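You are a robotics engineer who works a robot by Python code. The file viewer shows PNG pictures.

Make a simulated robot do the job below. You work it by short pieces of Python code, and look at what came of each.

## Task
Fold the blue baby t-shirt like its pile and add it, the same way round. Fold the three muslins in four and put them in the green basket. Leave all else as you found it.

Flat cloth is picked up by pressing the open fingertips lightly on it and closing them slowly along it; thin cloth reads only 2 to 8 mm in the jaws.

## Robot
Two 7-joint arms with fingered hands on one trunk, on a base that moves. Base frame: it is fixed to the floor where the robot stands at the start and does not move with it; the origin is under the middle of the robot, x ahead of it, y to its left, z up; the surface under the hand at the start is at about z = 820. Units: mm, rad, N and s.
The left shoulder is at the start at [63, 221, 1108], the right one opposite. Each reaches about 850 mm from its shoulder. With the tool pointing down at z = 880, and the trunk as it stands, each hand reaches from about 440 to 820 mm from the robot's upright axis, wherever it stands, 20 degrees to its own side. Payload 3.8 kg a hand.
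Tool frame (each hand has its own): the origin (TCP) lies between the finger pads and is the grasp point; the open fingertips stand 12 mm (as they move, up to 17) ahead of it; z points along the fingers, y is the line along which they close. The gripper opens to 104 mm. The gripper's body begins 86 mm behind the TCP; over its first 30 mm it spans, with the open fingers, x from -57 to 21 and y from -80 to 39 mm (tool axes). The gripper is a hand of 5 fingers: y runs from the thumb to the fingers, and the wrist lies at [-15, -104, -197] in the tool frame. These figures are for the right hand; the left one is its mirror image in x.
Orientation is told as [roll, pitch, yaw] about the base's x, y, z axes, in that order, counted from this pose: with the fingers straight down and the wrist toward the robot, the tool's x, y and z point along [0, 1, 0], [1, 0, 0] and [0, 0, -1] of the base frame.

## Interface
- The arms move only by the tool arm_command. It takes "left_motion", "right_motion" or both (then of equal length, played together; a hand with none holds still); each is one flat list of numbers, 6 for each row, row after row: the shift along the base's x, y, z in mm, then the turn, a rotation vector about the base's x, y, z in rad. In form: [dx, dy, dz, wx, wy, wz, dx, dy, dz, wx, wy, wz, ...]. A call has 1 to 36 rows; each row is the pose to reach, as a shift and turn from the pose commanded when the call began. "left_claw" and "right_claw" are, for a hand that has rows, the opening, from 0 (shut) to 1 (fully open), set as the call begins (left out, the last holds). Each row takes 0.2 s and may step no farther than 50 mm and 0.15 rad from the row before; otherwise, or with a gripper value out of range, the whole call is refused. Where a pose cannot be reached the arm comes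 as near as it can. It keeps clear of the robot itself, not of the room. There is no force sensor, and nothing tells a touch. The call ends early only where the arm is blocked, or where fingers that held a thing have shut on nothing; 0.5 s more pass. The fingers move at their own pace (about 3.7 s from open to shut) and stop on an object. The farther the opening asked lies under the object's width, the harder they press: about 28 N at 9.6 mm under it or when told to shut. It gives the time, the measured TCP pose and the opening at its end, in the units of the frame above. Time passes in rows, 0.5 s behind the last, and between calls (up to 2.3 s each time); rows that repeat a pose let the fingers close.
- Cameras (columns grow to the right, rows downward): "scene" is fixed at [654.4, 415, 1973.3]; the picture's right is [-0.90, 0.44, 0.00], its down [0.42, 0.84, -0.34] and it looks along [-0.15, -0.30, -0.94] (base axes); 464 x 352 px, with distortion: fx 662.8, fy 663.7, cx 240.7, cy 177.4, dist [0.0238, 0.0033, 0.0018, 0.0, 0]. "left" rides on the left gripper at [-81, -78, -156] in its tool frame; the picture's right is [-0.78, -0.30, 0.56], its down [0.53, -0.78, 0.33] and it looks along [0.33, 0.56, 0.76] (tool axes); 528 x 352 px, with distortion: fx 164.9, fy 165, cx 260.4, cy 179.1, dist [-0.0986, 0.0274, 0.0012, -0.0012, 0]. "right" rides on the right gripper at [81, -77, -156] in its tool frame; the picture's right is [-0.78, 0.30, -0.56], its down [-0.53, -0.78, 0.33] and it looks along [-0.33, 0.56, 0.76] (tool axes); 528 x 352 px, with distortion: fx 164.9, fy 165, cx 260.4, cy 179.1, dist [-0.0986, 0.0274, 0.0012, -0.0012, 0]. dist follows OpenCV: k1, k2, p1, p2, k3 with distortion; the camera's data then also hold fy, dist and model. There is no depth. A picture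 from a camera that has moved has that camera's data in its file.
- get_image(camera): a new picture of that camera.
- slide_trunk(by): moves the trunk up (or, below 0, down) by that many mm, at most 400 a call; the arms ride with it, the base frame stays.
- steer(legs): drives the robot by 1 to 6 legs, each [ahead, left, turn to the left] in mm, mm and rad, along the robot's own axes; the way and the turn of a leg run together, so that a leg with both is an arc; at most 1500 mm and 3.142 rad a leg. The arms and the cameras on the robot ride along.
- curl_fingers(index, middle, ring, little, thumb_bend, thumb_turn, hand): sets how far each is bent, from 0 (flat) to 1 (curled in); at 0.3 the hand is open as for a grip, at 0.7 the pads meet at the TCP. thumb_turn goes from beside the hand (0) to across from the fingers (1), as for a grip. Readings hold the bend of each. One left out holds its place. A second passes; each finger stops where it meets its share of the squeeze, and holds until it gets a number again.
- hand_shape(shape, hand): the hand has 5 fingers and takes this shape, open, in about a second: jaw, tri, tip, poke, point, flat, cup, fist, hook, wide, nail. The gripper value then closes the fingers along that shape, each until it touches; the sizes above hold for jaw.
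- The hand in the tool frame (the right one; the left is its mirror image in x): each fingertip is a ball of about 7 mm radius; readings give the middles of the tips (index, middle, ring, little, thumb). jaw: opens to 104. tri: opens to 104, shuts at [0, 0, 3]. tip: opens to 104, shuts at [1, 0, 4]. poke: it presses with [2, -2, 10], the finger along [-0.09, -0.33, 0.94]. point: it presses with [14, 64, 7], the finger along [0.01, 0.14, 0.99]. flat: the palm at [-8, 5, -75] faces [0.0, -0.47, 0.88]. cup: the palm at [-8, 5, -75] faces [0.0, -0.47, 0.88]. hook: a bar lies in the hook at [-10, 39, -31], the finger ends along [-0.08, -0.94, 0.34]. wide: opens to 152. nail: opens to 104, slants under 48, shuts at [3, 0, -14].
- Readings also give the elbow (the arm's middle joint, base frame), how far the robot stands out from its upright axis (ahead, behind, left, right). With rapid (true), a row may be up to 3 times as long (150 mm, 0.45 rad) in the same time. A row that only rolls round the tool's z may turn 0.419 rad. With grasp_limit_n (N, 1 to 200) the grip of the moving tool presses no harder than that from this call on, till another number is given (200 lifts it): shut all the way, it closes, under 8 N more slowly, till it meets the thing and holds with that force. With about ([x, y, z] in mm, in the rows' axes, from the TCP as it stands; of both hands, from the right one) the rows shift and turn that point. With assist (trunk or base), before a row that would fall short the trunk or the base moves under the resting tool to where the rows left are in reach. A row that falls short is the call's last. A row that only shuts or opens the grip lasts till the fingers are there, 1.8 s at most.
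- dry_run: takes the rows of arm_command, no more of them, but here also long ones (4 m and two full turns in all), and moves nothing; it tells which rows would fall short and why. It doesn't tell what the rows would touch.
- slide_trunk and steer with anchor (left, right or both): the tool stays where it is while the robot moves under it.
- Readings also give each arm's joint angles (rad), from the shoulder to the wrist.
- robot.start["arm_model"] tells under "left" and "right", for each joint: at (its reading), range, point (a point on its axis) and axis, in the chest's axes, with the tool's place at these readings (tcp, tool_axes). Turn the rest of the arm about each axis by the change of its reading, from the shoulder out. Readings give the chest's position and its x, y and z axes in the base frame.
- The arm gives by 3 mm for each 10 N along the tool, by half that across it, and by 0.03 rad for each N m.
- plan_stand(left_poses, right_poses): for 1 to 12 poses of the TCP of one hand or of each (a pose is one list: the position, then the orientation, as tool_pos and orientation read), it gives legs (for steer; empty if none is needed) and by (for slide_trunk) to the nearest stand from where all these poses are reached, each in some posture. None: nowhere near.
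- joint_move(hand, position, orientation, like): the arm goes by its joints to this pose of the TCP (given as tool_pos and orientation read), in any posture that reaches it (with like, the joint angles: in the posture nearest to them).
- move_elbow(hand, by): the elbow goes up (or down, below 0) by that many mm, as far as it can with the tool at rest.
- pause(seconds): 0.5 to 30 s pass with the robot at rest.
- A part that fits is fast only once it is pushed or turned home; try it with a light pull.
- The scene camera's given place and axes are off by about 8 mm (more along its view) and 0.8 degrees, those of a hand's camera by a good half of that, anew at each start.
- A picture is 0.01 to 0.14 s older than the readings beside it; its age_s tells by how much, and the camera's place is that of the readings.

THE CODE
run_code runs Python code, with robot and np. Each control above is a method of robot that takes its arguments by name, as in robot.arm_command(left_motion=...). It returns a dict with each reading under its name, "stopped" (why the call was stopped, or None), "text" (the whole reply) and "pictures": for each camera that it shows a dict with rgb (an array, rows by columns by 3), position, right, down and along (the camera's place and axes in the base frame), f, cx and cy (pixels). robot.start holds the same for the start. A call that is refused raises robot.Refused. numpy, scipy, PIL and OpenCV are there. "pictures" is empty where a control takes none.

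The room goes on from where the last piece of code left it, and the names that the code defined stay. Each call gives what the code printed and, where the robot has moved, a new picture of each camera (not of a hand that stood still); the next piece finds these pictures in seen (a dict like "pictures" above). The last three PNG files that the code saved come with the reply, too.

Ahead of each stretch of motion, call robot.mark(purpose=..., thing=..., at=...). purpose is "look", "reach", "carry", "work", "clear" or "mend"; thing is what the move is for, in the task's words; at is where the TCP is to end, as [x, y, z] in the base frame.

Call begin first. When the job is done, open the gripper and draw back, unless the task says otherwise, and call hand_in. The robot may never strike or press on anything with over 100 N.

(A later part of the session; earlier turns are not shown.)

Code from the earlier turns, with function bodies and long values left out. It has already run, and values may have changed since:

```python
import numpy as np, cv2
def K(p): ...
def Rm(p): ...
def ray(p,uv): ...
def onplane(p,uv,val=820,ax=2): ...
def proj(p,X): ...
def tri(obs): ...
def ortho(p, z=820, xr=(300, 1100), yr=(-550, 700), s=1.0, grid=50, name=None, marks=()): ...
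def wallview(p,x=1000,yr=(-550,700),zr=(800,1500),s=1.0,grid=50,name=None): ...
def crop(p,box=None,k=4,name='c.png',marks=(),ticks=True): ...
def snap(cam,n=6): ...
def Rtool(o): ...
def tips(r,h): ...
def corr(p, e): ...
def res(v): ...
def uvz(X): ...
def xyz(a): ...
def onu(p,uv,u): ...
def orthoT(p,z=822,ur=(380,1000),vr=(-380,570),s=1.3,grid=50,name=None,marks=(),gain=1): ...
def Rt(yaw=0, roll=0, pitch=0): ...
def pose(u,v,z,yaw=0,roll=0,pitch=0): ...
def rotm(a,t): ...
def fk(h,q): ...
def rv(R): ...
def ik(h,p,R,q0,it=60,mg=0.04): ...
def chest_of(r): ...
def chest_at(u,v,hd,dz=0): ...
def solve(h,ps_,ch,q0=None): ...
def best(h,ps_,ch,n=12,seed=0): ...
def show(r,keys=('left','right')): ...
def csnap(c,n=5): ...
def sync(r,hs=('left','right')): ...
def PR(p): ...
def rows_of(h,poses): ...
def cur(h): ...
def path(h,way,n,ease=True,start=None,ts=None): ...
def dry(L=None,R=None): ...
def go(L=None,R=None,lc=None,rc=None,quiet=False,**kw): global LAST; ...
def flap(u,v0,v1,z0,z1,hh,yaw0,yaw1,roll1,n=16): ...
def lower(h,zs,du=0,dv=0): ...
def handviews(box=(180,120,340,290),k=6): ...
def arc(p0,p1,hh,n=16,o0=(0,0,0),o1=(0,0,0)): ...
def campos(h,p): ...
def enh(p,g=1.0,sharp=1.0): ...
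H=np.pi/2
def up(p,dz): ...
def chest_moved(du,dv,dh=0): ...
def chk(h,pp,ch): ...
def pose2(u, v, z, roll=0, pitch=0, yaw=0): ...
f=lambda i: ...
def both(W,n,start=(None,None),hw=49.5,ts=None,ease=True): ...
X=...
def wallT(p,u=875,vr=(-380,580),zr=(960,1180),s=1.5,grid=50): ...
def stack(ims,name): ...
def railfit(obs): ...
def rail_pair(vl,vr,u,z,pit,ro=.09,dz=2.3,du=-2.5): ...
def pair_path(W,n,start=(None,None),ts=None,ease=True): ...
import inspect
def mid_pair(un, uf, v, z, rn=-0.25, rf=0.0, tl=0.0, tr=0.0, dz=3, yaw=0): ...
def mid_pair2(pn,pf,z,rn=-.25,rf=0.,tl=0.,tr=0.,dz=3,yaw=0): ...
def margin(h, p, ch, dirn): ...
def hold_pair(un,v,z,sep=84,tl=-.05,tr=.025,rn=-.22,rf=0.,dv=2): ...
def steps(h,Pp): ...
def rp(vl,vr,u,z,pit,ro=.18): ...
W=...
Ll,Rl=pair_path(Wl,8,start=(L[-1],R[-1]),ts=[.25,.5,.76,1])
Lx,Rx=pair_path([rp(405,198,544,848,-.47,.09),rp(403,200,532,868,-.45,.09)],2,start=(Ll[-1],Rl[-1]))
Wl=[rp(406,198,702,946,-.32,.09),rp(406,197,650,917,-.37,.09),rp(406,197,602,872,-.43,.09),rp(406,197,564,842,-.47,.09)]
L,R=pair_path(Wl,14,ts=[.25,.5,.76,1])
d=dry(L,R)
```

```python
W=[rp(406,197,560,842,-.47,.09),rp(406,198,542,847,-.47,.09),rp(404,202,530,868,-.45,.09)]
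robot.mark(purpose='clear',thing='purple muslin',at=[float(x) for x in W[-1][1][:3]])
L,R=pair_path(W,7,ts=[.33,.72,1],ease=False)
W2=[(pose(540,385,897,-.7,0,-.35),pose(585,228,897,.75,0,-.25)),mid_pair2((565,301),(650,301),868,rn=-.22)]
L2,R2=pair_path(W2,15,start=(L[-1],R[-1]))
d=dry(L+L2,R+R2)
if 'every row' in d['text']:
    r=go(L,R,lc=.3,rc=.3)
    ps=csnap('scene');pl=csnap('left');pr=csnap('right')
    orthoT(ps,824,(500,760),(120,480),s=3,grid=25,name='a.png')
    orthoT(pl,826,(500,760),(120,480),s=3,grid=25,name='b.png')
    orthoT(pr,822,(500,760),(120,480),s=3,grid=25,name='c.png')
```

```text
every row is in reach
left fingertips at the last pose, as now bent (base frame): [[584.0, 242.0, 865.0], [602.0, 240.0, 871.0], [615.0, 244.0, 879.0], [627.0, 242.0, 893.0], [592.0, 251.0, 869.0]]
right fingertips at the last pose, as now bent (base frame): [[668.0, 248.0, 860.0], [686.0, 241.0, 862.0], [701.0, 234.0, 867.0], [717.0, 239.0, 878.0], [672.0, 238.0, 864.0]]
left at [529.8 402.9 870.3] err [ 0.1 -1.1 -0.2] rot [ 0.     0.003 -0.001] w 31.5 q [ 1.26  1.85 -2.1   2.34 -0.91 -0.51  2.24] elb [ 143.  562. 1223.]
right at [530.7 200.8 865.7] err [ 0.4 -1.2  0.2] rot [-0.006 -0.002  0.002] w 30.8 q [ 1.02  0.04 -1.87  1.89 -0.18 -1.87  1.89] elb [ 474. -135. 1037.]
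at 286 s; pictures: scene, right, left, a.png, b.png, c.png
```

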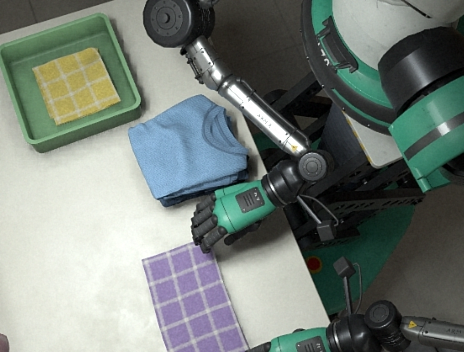

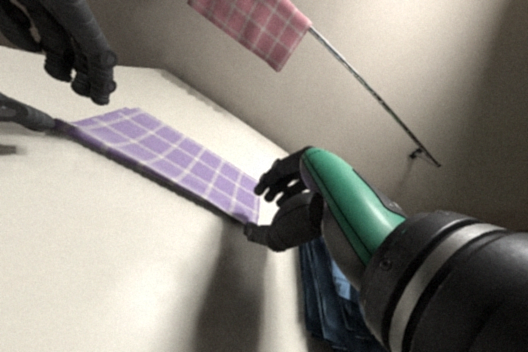

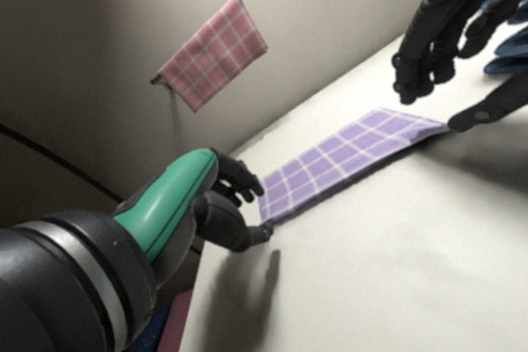

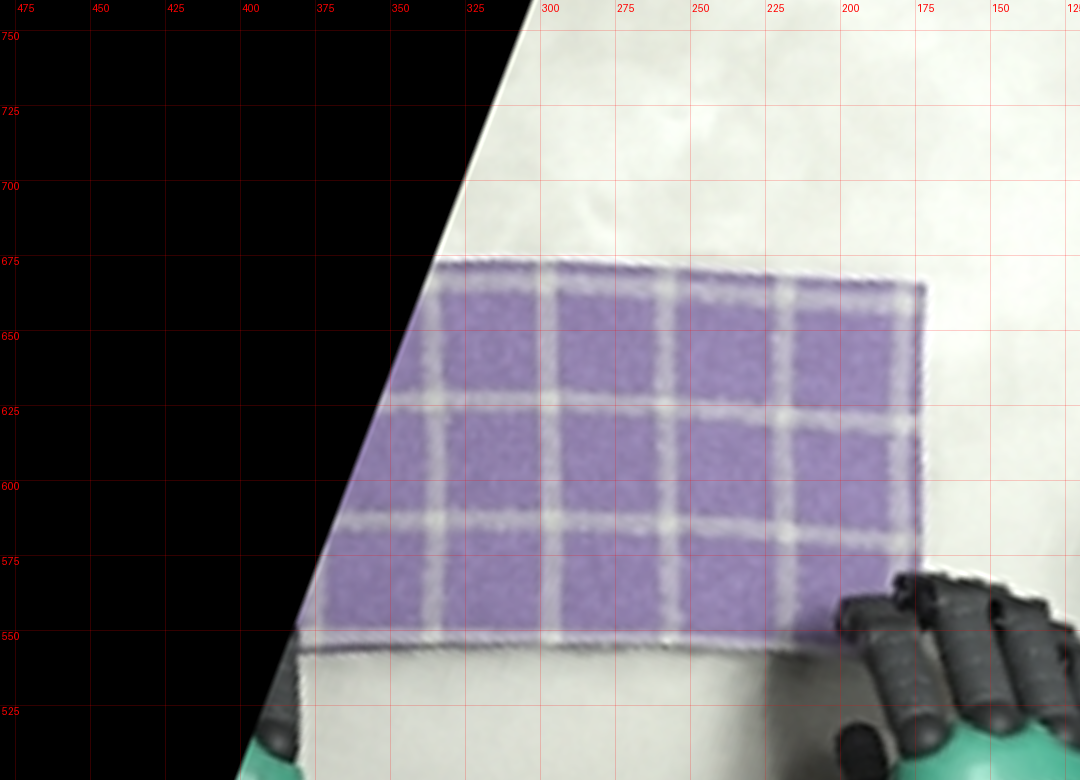

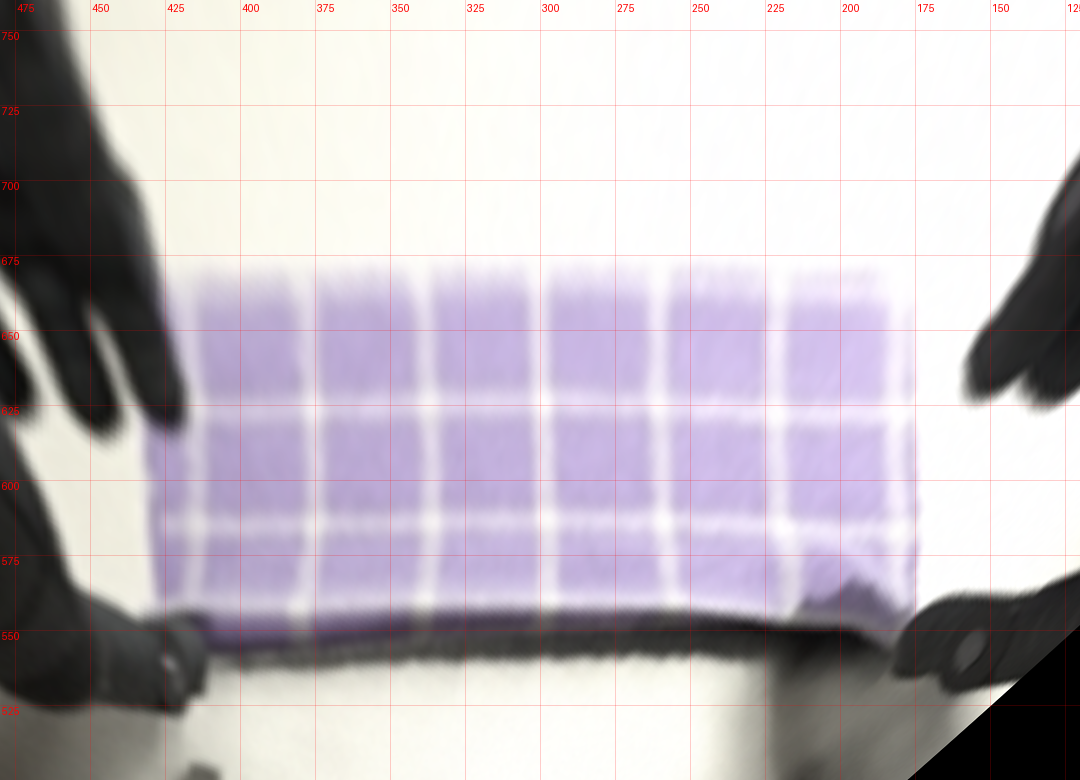

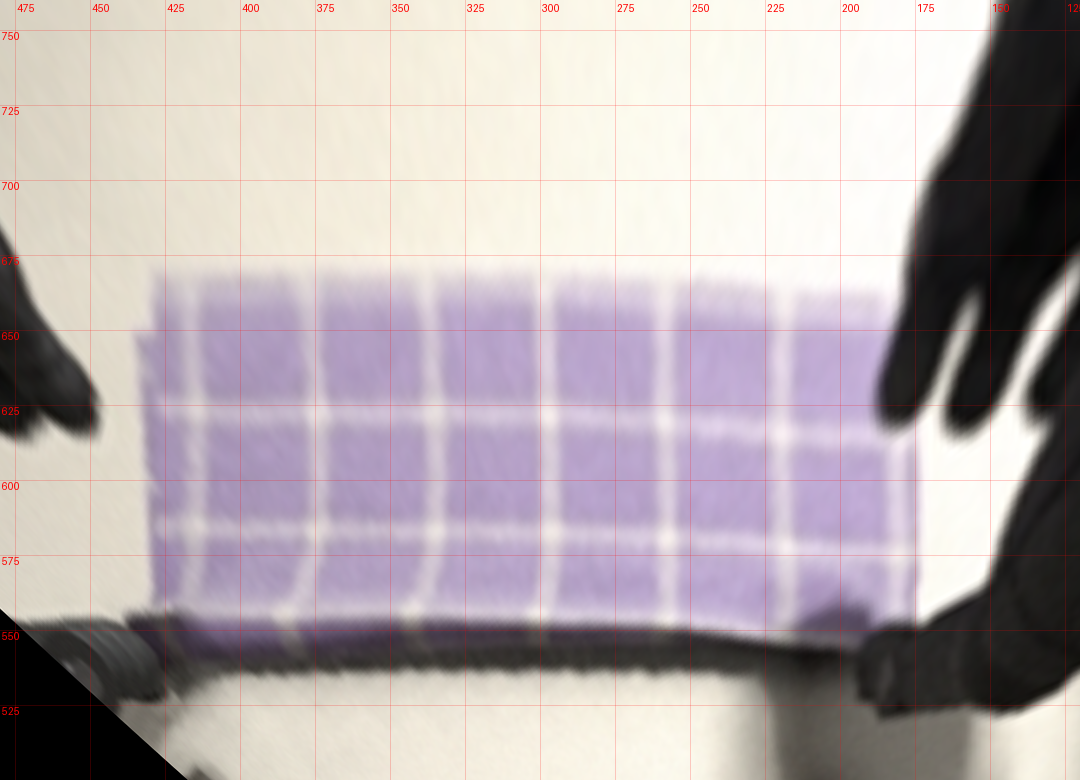

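```python
P_=(pose(561,306,833,-H,-.05,-.22),pose(642,306,826.5,H,.025,0))
robot.mark(purpose='reach',thing='purple muslin',at=[float(x) for x in P_[1][:3]])
W2=[(pose(540,385,897,-.7,0,-.35),pose(585,228,897,.75,0,-.25)),(pose(560,312,878,-1.52,-.05,-.23),pose(643,300,874,1.52,.025,-.02)),(pose(561,306,853,-H,-.05,-.22),pose(642,306,847,H,.025,0)),P_]
L,R=pair_path(W2,21,ts=[.35,.7,.85,1])
print(steps('left',L),steps('right',R),min(round(float(np.linalg.norm(campos('left',a)-campos('right',b)))) for a,b in zip(L,R)))
d=dry(L,R)
if 'every row' in d['text']:
    r=go(L,R)
    print(uvz(tips(r,'left')).round(1)); print(uvz(tips(r,'right')).round(1))
    o=handviews()
```

```text
(np.float64(17.9), 0.181) (np.float64(21.8), 0.176) 73
every row is in reach
left fingertips at the last pose, as now bent (base frame): [[579.0, 229.0, 829.0], [595.0, 228.0, 833.0], [611.0, 226.0, 841.0], [623.0, 224.0, 856.0], [589.0, 275.0, 829.0]]
right fingertips at the last pose, as now bent (base frame): [[663.0, 268.0, 823.0], [680.0, 267.0, 823.0], [697.0, 265.0, 827.0], [712.0, 266.0, 839.0], [665.0, 221.0, 822.0]]
Traceback (most recent call last):
  File "code103", line 8, in <module>
    r=go(L,R)
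  File "code14", line 44, in go
    r=robot.arm_command(**kw); LAST=r
Refused: row 10 steps farther than a row can; nothing moved
at 286 s; pictures: scene
```

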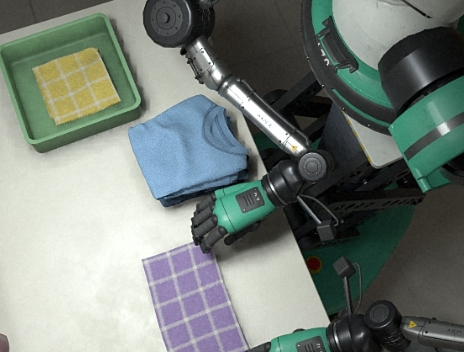

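```python
def okrows(L,R):
    a,b=steps('left',L),steps('right',R); return max(a[0],b[0])<49.5 and max(a[1],b[1])<.149
def fit(W,n,ts=None,ease=True):
    while True:
        L,R=pair_path(W,n,ts=ts,ease=ease)
        if okrows(L,R) or n>=36: return L,R
        n+=1
L,R=fit(W2,20,ts=[.36,.76,.89,1]);print(len(L))
d=dry(L,R)
if 'every row' in d['text']:
    r=go(L,R)
    print(uvz(tips(r,'left')).round(1)); print(uvz(tips(r,'right')).round(1))
    o=handviews()
```

```text
23
every row is in reach
left fingertips at the last pose, as now bent (base frame): [[579.0, 229.0, 829.0], [595.0, 228.0, 833.0], [611.0, 226.0, 841.0], [623.0, 224.0, 856.0], [589.0, 275.0, 829.0]]
right fingertips at the last pose, as now bent (base frame): [[663.0, 268.0, 823.0], [680.0, 267.0, 823.0], [697.0, 265.0, 827.0], [712.0, 266.0, 839.0], [665.0, 221.0, 822.0]]
left at [561.  304.3 837. ] err [ 0.  -1.7  4. ] rot [ 0.001 -0.004 -0.002] w 31.9 q [ 0.43  1.31 -0.8   1.97 -1.31  0.83  1.7 ] elb [ 253.  556. 1132.]
right at [642.3 305.4 829.8] err [ 0.3 -0.6  3.3] rot [ 0.005 -0.003 -0.004] w 33.2 q [ 1.25 -0.12 -1.61  0.94  1.62 -0.75 -0.61] elb [ 503.  -84. 1105.]
[[556.1 282.2 833.3]
 [571.1 281.4 837. ]
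 [588.1 281.3 844.4]
 [600.6 280.5 859. ]
 [561.4 329.9 832.9]]
[[637.  328.9 827. ]
 [653.5 327.3 826.6]
 [670.9 327.1 830.1]
 [684.7 327.1 841.9]
 [643.1 282.5 826.3]]
at 292 s; pictures: scene, right, left, a.png, b.png
```

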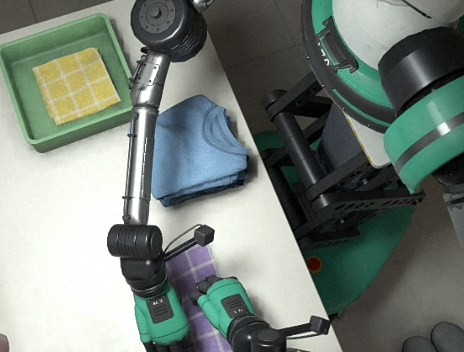

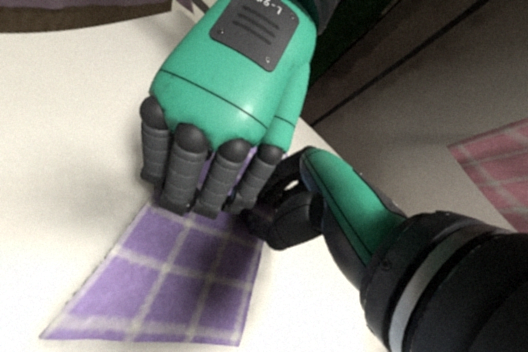

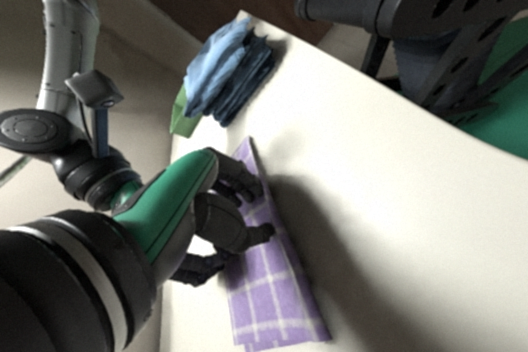

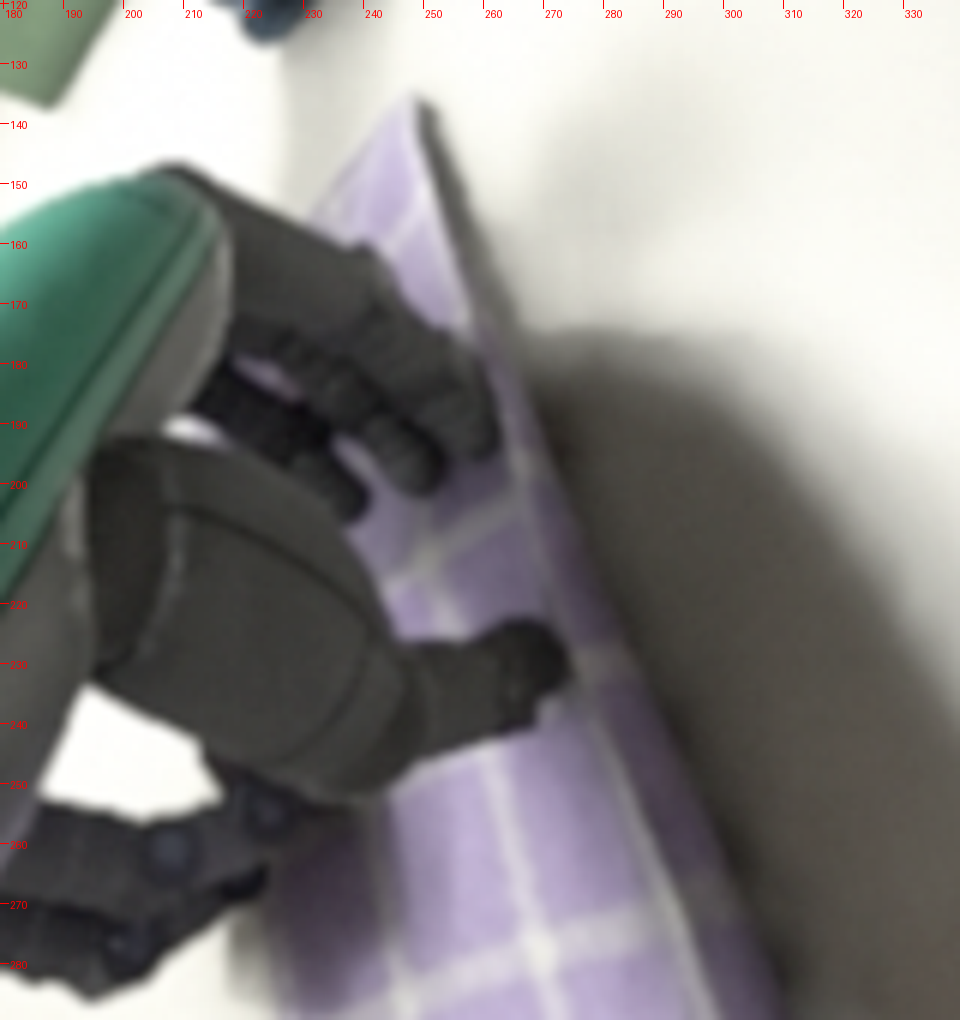

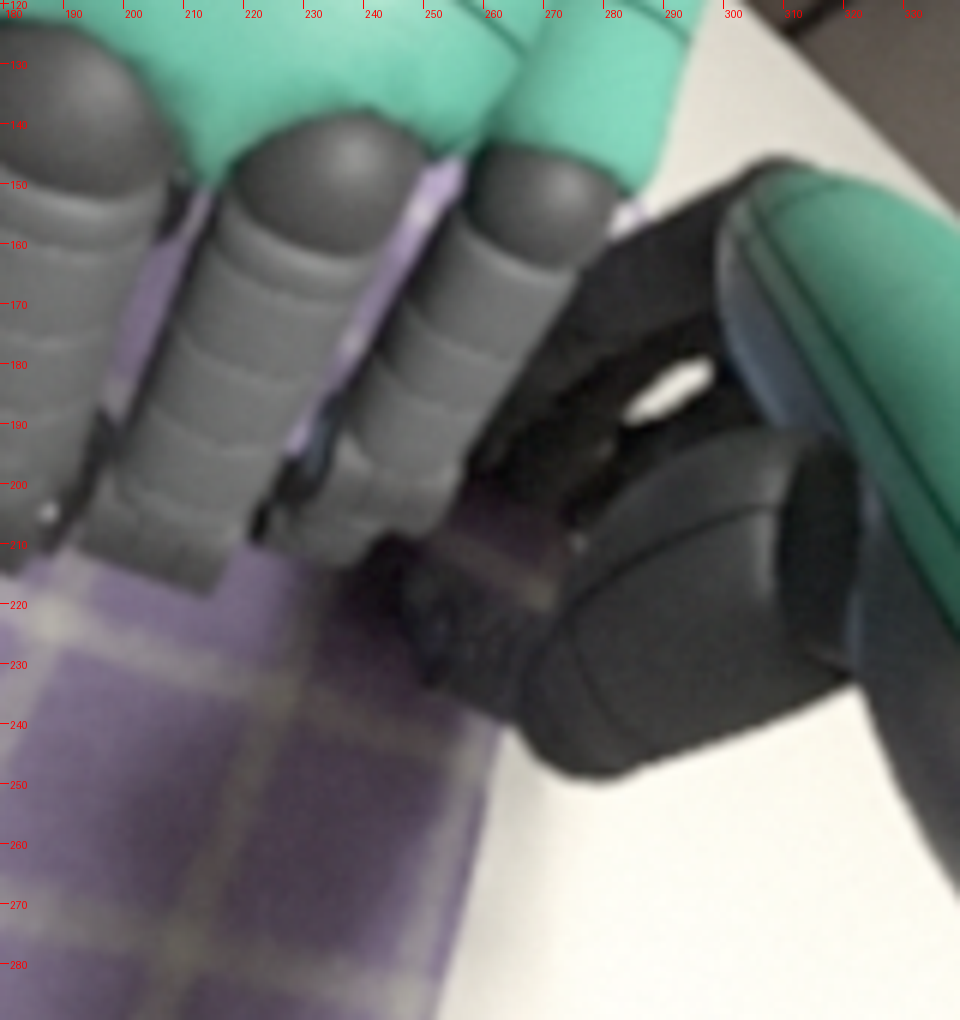

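```python
def hp(un,v,z,**k): return hold_pair(un,v,z,sep=82,dv=0,**k)
Wc=[hp(561,306,880),hp(563,305,950),hp(600,270,1010),hp(655,150,1030),hp(662,0,1030),hp(645,-80,1018),hp(636,-108,993),hp(635,-115,956),hp(635,-157,922,tl=-.08),hp(635,-202,886,tl=-.1),hp(635,-235,860,tl=-.12),hp(635,-246,866,tl=-.16,tr=-.04),hp(633,-246,893,tl=-.17,tr=-.04)]
L,R=pair_path(Wc,34)
d=dry(L,R)
if 'every row' in d['text']:
    r=go([cur('left')],[cur('right')],lc=0,rc=0)
    print(uvz(tips(r,'left')).round(1)); print(uvz(tips(r,'right')).round(1))
    robot.mark(purpose='work',thing='purple muslin',at=[float(x) for x in xyz([643,306,1000])])
    L,R=pair_path([hp(561,306,882)],6)
    r=go(L,R)
    pl=csnap('left');pr=csnap('right')
    for p,n,b in ((pl,'a.png',(160,90,400,352)),(pr,'b.png',(40,110,330,352))):
        q=dict(p);q['rgb']=(255*(p['rgb']/255.)**.7).astype(np.uint8);crop(q,b,4,n)
```

```text
every row is in reach
left fingertips at the last pose, as now bent (base frame): [[600.0, -327.0, 895.0], [616.0, -329.0, 899.0], [632.0, -329.0, 906.0], [644.0, -329.0, 922.0], [610.0, -282.0, 890.0]]
right fingertips at the last pose, as now bent (base frame): [[685.0, -292.0, 886.0], [702.0, -293.0, 886.0], [719.0, -296.0, 889.0], [734.0, -295.0, 901.0], [688.0, -327.0, 889.0]]
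left at [562.1 303.7 837.6] err [ 1.1 -2.3  4.6] rot [-0.005 -0.007 -0.002] w 0.0 q [ 0.43  1.31 -0.8   1.96 -1.31  0.83  1.69] elb [ 253.  556. 1132.]
right at [640.4 306.3 829.2] err [-1.6  0.3  2.7] rot [ 0.005  0.002 -0.001] w 7.9 q [ 1.25 -0.12 -1.61  0.93  1.62 -0.75 -0.61] elb [ 503.  -83. 1104.]
[[556.6 299.1 831.9]
 [570.2 298.7 834.2]
 [589.5 303.2 844.1]
 [601.6 302.9 859.3]
 [564.3 312.4 834.5]]
[[638.6 321.  824.8]
 [652.2 317.1 826.7]
 [668.9 312.1 830.2]
 [682.6 313.8 841.4]
 [639.  305.8 831. ]]
left at [562.  305.2 885.1] err [ 1.  -0.8  0.1] rot [-0.001 -0.002 -0.004] w 0.0 q [ 0.47  1.39 -0.75  2.05 -1.26  0.88  1.76] elb [ 248.  563. 1157.]
right at [642.  305.8 878.8] err [-1.  -0.2 -0.2] rot [ 0.001 -0.     0.005] w 3.9 q [ 1.35 -0.08 -1.6   1.05  1.63 -0.81 -0.52] elb [ 516.  -96. 1130.]
at 296 s; pictures: scene, right, left, a.png, b.png
```

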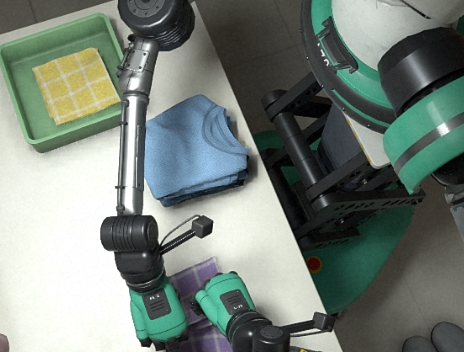

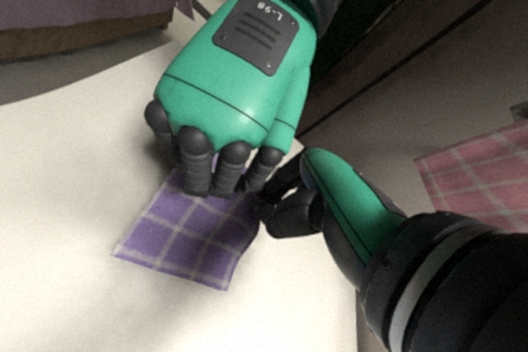

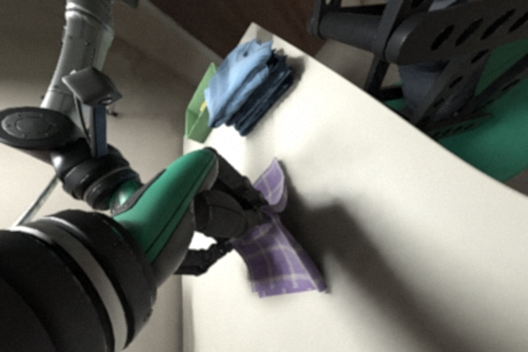

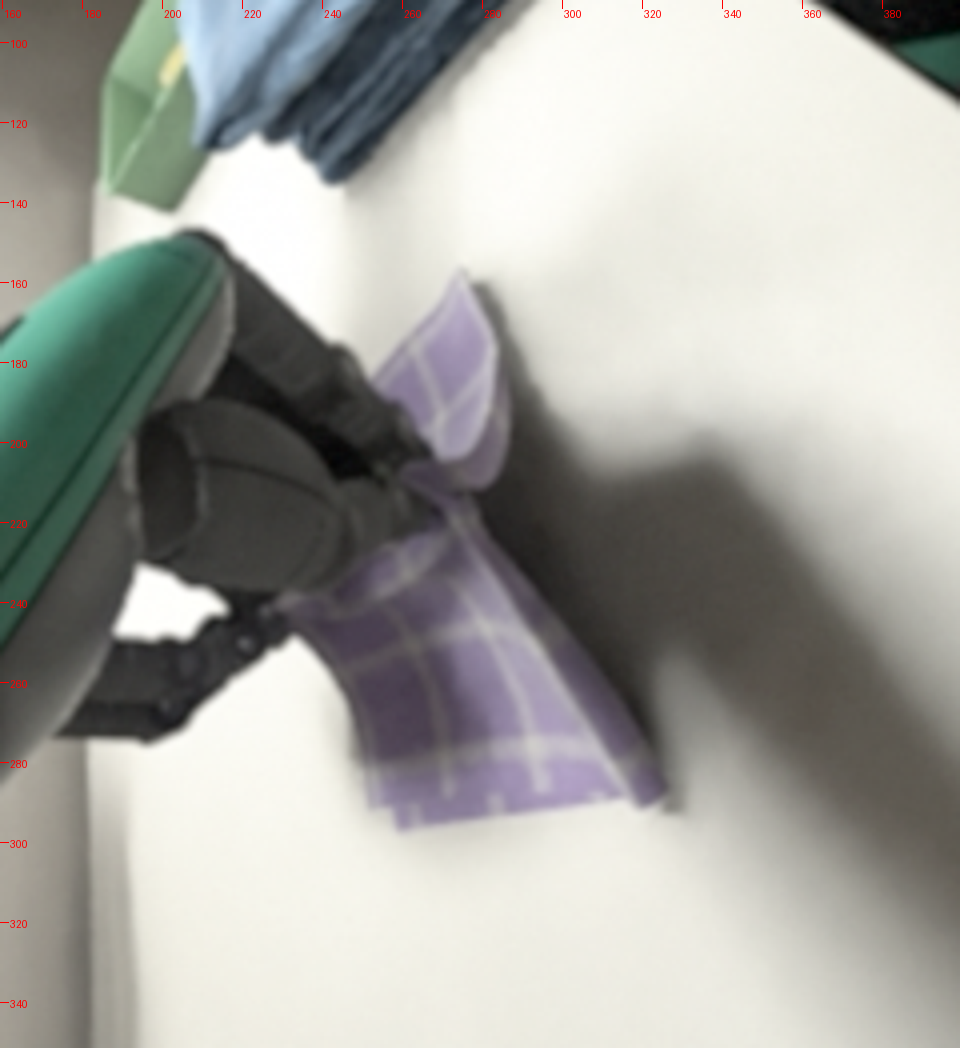

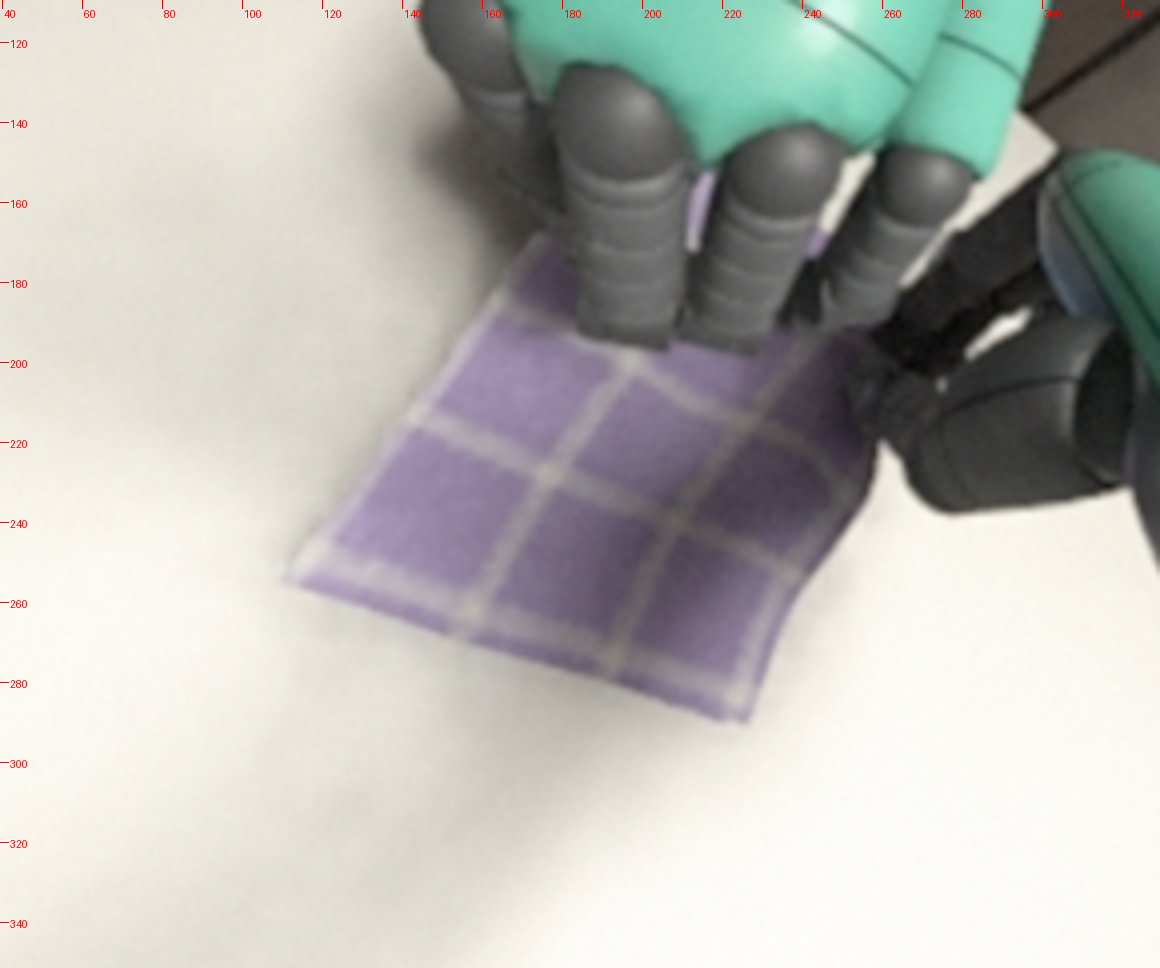

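```python
robot.mark(purpose='carry',thing='purple muslin',at=[float(x) for x in xyz([717,-240,857])])
Wc=[hp(563,305,950),hp(600,275,1008),hp(655,150,1030),hp(662,0,1030),hp(645,-85,1016)]
L,R=fit(Wc,20,ts=[.2,.38,.6,.82,1]);print(len(L))
d=dry(L,R)
if 'every row' in d['text']:
    r=go(L,R)
    pl=csnap('left');pr=csnap('right')
    for p,n,b in ((pl,'a.png',(160,90,400,352)),(pr,'b.png',(40,110,330,352))):
        q=dict(p);q['rgb']=(255*(p['rgb']/255.)**.7).astype(np.uint8);crop(q,b,4,n)
```

```text
20
every row is in reach
left fingertips at the last pose, as now bent (base frame): [[629.0, -148.0, 1014.0], [647.0, -149.0, 1018.0], [661.0, -148.0, 1026.0], [673.0, -150.0, 1041.0], [638.0, -137.0, 1017.0]]
right fingertips at the last pose, as now bent (base frame): [[716.0, -138.0, 1008.0], [727.0, -148.0, 1011.0], [744.0, -151.0, 1013.0], [758.0, -150.0, 1025.0], [712.0, -150.0, 1015.0]]
left at [ 645.9  -85.6 1019.5] err [ 0.9 -0.6  0.5] rot [ 0.007 -0.001  0.001] w 0.0 q [ 1.23  0.16 -1.13  1.62 -1.95  1.21  2.73] elb [ 487.  312. 1108.]
right at [ 726.1  -87.1 1012.6] err [-0.9 -2.1 -0.4] rot [0.001 0.002 0.003] w 3.7 q [ 1.43  0.89 -1.29  1.47  1.98 -1.29 -1.01] elb [ 458. -360. 1179.]
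at 301 s; pictures: scene, right, left, a.png, b.png
```

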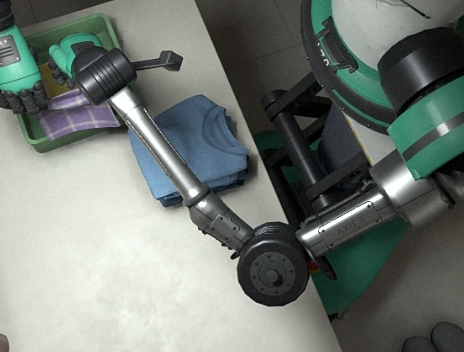

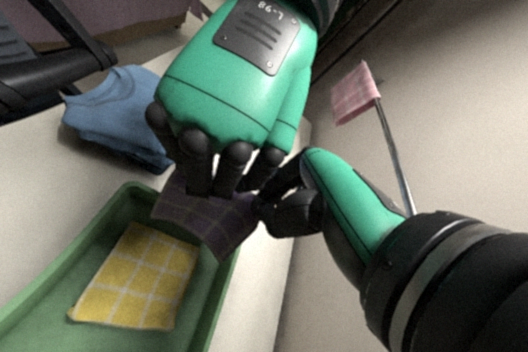

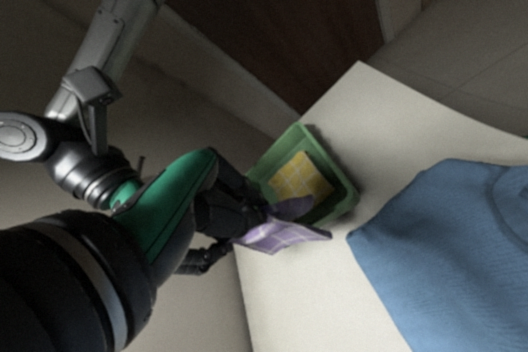

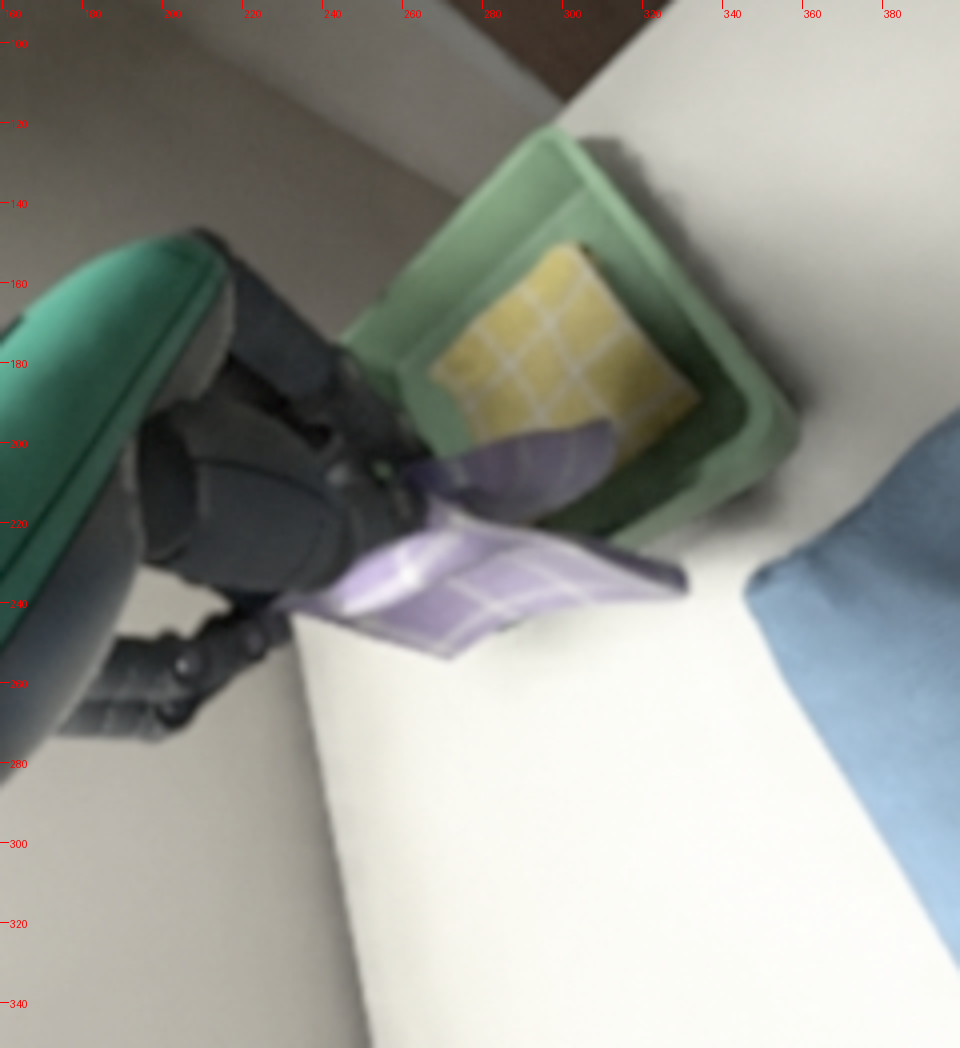

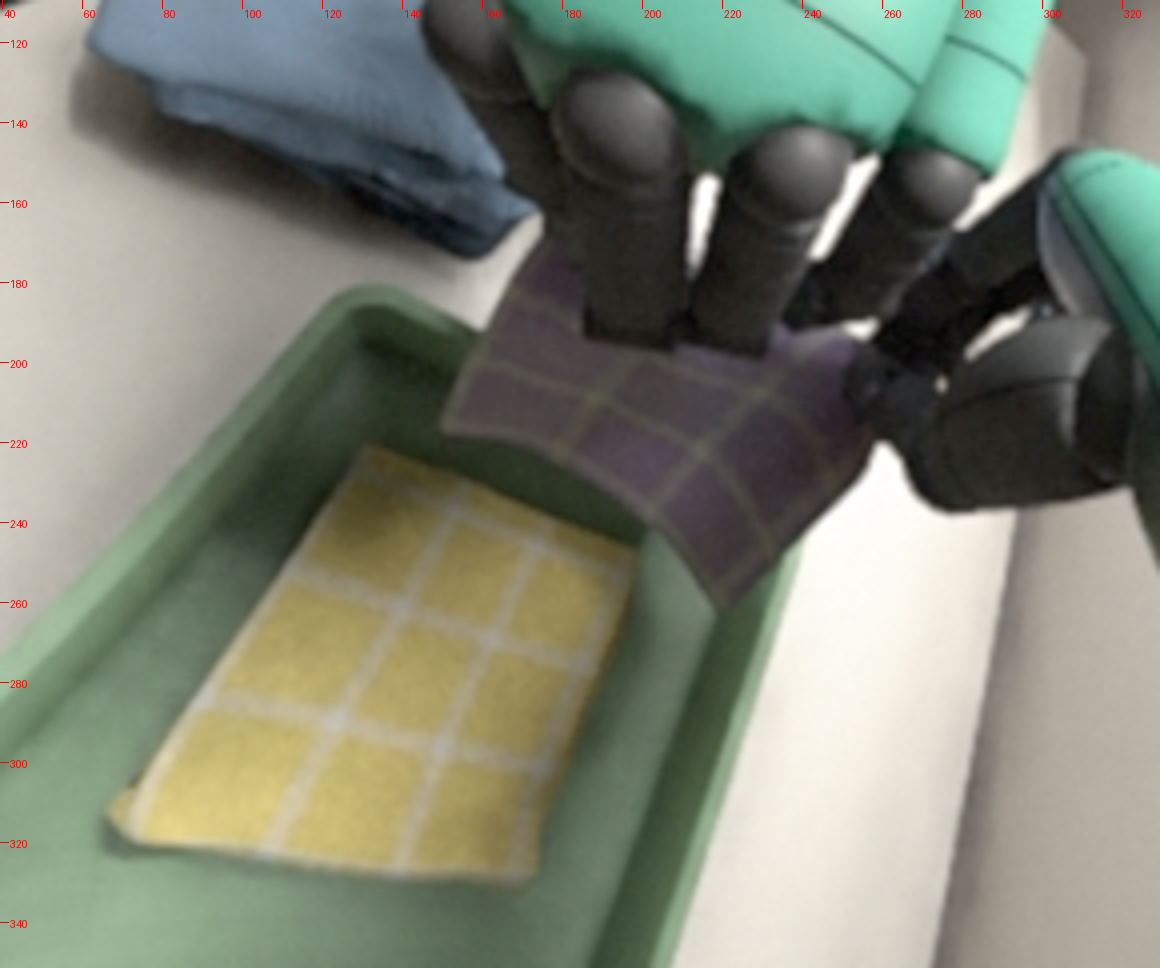

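```python
ps=csnap('scene')
crop(ps,(0,60,160,170),7,'c.png')
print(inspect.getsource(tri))
def t3(l):
    o=tri(l); return o
print(t3([(pl,(312,195)),(pr,(150,217))]))
X=tri([(pl,(312,195)),(pr,(150,217))])
X=X[0] if isinstance(X,tuple) else X
print(uvz(X))
for z in (890,900,910): print(z,uvz(onplane(pr,(220,262),z)).round(),uvz(onplane(pl,(331,237),z)).round(),uvz(onplane(pl,(271,254),z)).round())
```

```text
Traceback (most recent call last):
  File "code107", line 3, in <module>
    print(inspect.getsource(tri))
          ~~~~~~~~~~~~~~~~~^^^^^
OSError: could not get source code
at 301 s; pictures: c.png
```

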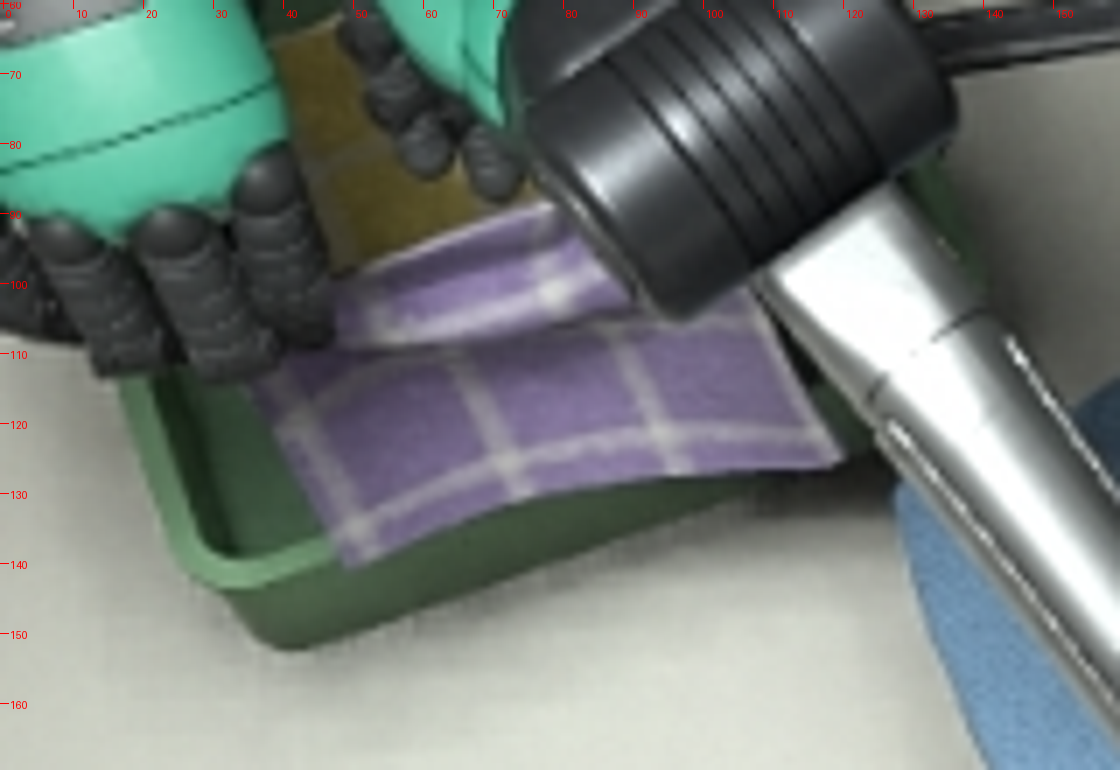

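```python
for nm,l in (('lead near',[(pl,(312,195)),(pr,(150,217))]),('trail near',[(pl,(331,237)),(ps,(119.5,125))]),('trail far',[(pl,(271,254)),(ps,(50,140.5))])):
    X=tri(l); print(nm,X if isinstance(X,tuple) else '',uvz(X[0] if isinstance(X,tuple) else X).round())
for z in (885,895,905): print(z,uvz(onplane(pr,(220,262),z)).round(),uvz(onplane(pr,(180,225),z)).round())
```

```text
lead near (array([ 615.113, -179.641,  893.857]), [1.8562922195981588, 1.8562922195980553]) [ 629. -122.  894.]
trail near (array([617.023, -99.045, 919.054]), [0.6691100441775522, 0.6691100441776151]) [624. -42. 919.]
trail far (array([ 735.374, -129.268,  910.368]), [1.7176815045964278, 1.7176815045964513]) [744. -61. 910.]
885 [[ 754. -140.  885.]] [[ 670. -114.  885.]]
895 [[ 750. -141.  895.]] [[ 669. -116.  895.]]
905 [[ 747. -142.  905.]] [[ 668. -118.  905.]]
at 301 s; pictures: none, as the robot has not moved
```

```python
Wc=[hp(655,-30,1005),hp(657,-16,978),hp(653,-50,958),hp(643,-110,945),hp(638,-165,920,tl=-.07)]
L,R=fit(Wc,15,ts=[.25,.42,.6,.8,1])
Wd=[hp(636,-208,887,tl=-.1),hp(635,-241,860,tl=-.13)]
L2,R2=pair_path(Wd,7,start=(L[-1],R[-1]))
d=dry(L+L2,R+R2)
if 'every row' in d['text']:
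    L,R=fit(Wc+Wd,21,ts=[.19,.31,.44,.58,.71,.86,1])
    r=go(L,R)
    pl=csnap('left');pr=csnap('right');ps=csnap('scene')
    for p,n,b in ((pl,'a.png',(160,90,400,352)),(pr,'b.png',(40,110,330,352))):
        q=dict(p);q['rgb']=(255*(p['rgb']/255.)**.7).astype(np.uint8);crop(q,b,4,n)
    crop(ps,(0,0,180,180),5,'c.png')
```

```text
every row is in reach
left fingertips at the last pose, as now bent (base frame): [[605.0, -303.0, 859.0], [623.0, -303.0, 862.0], [637.0, -302.0, 870.0], [649.0, -303.0, 885.0], [614.0, -293.0, 860.0]]
right fingertips at the last pose, as now bent (base frame): [[692.0, -292.0, 852.0], [703.0, -303.0, 855.0], [720.0, -305.0, 857.0], [734.0, -306.0, 869.0], [688.0, -303.0, 859.0]]
left at [ 636.9 -241.2  864.2] err [ 1.9 -0.2  1.2] rot [ 0.008 -0.004  0.003] w 0.0 q [ 1.14 -0.29 -1.47  0.96 -1.96  0.7   2.63] elb [ 463.  179. 1088.]
right at [ 715.3 -242.6  856.4] err [-1.7 -1.6 -0.6] rot [0.003 0.005 0.005] w 3.7 q [ 1.14  1.02 -1.29  1.18  2.09 -1.26 -1.57] elb [ 415. -387. 1136.]
at 306 s; pictures: scene, right, left, a.png, b.png, c.png
```

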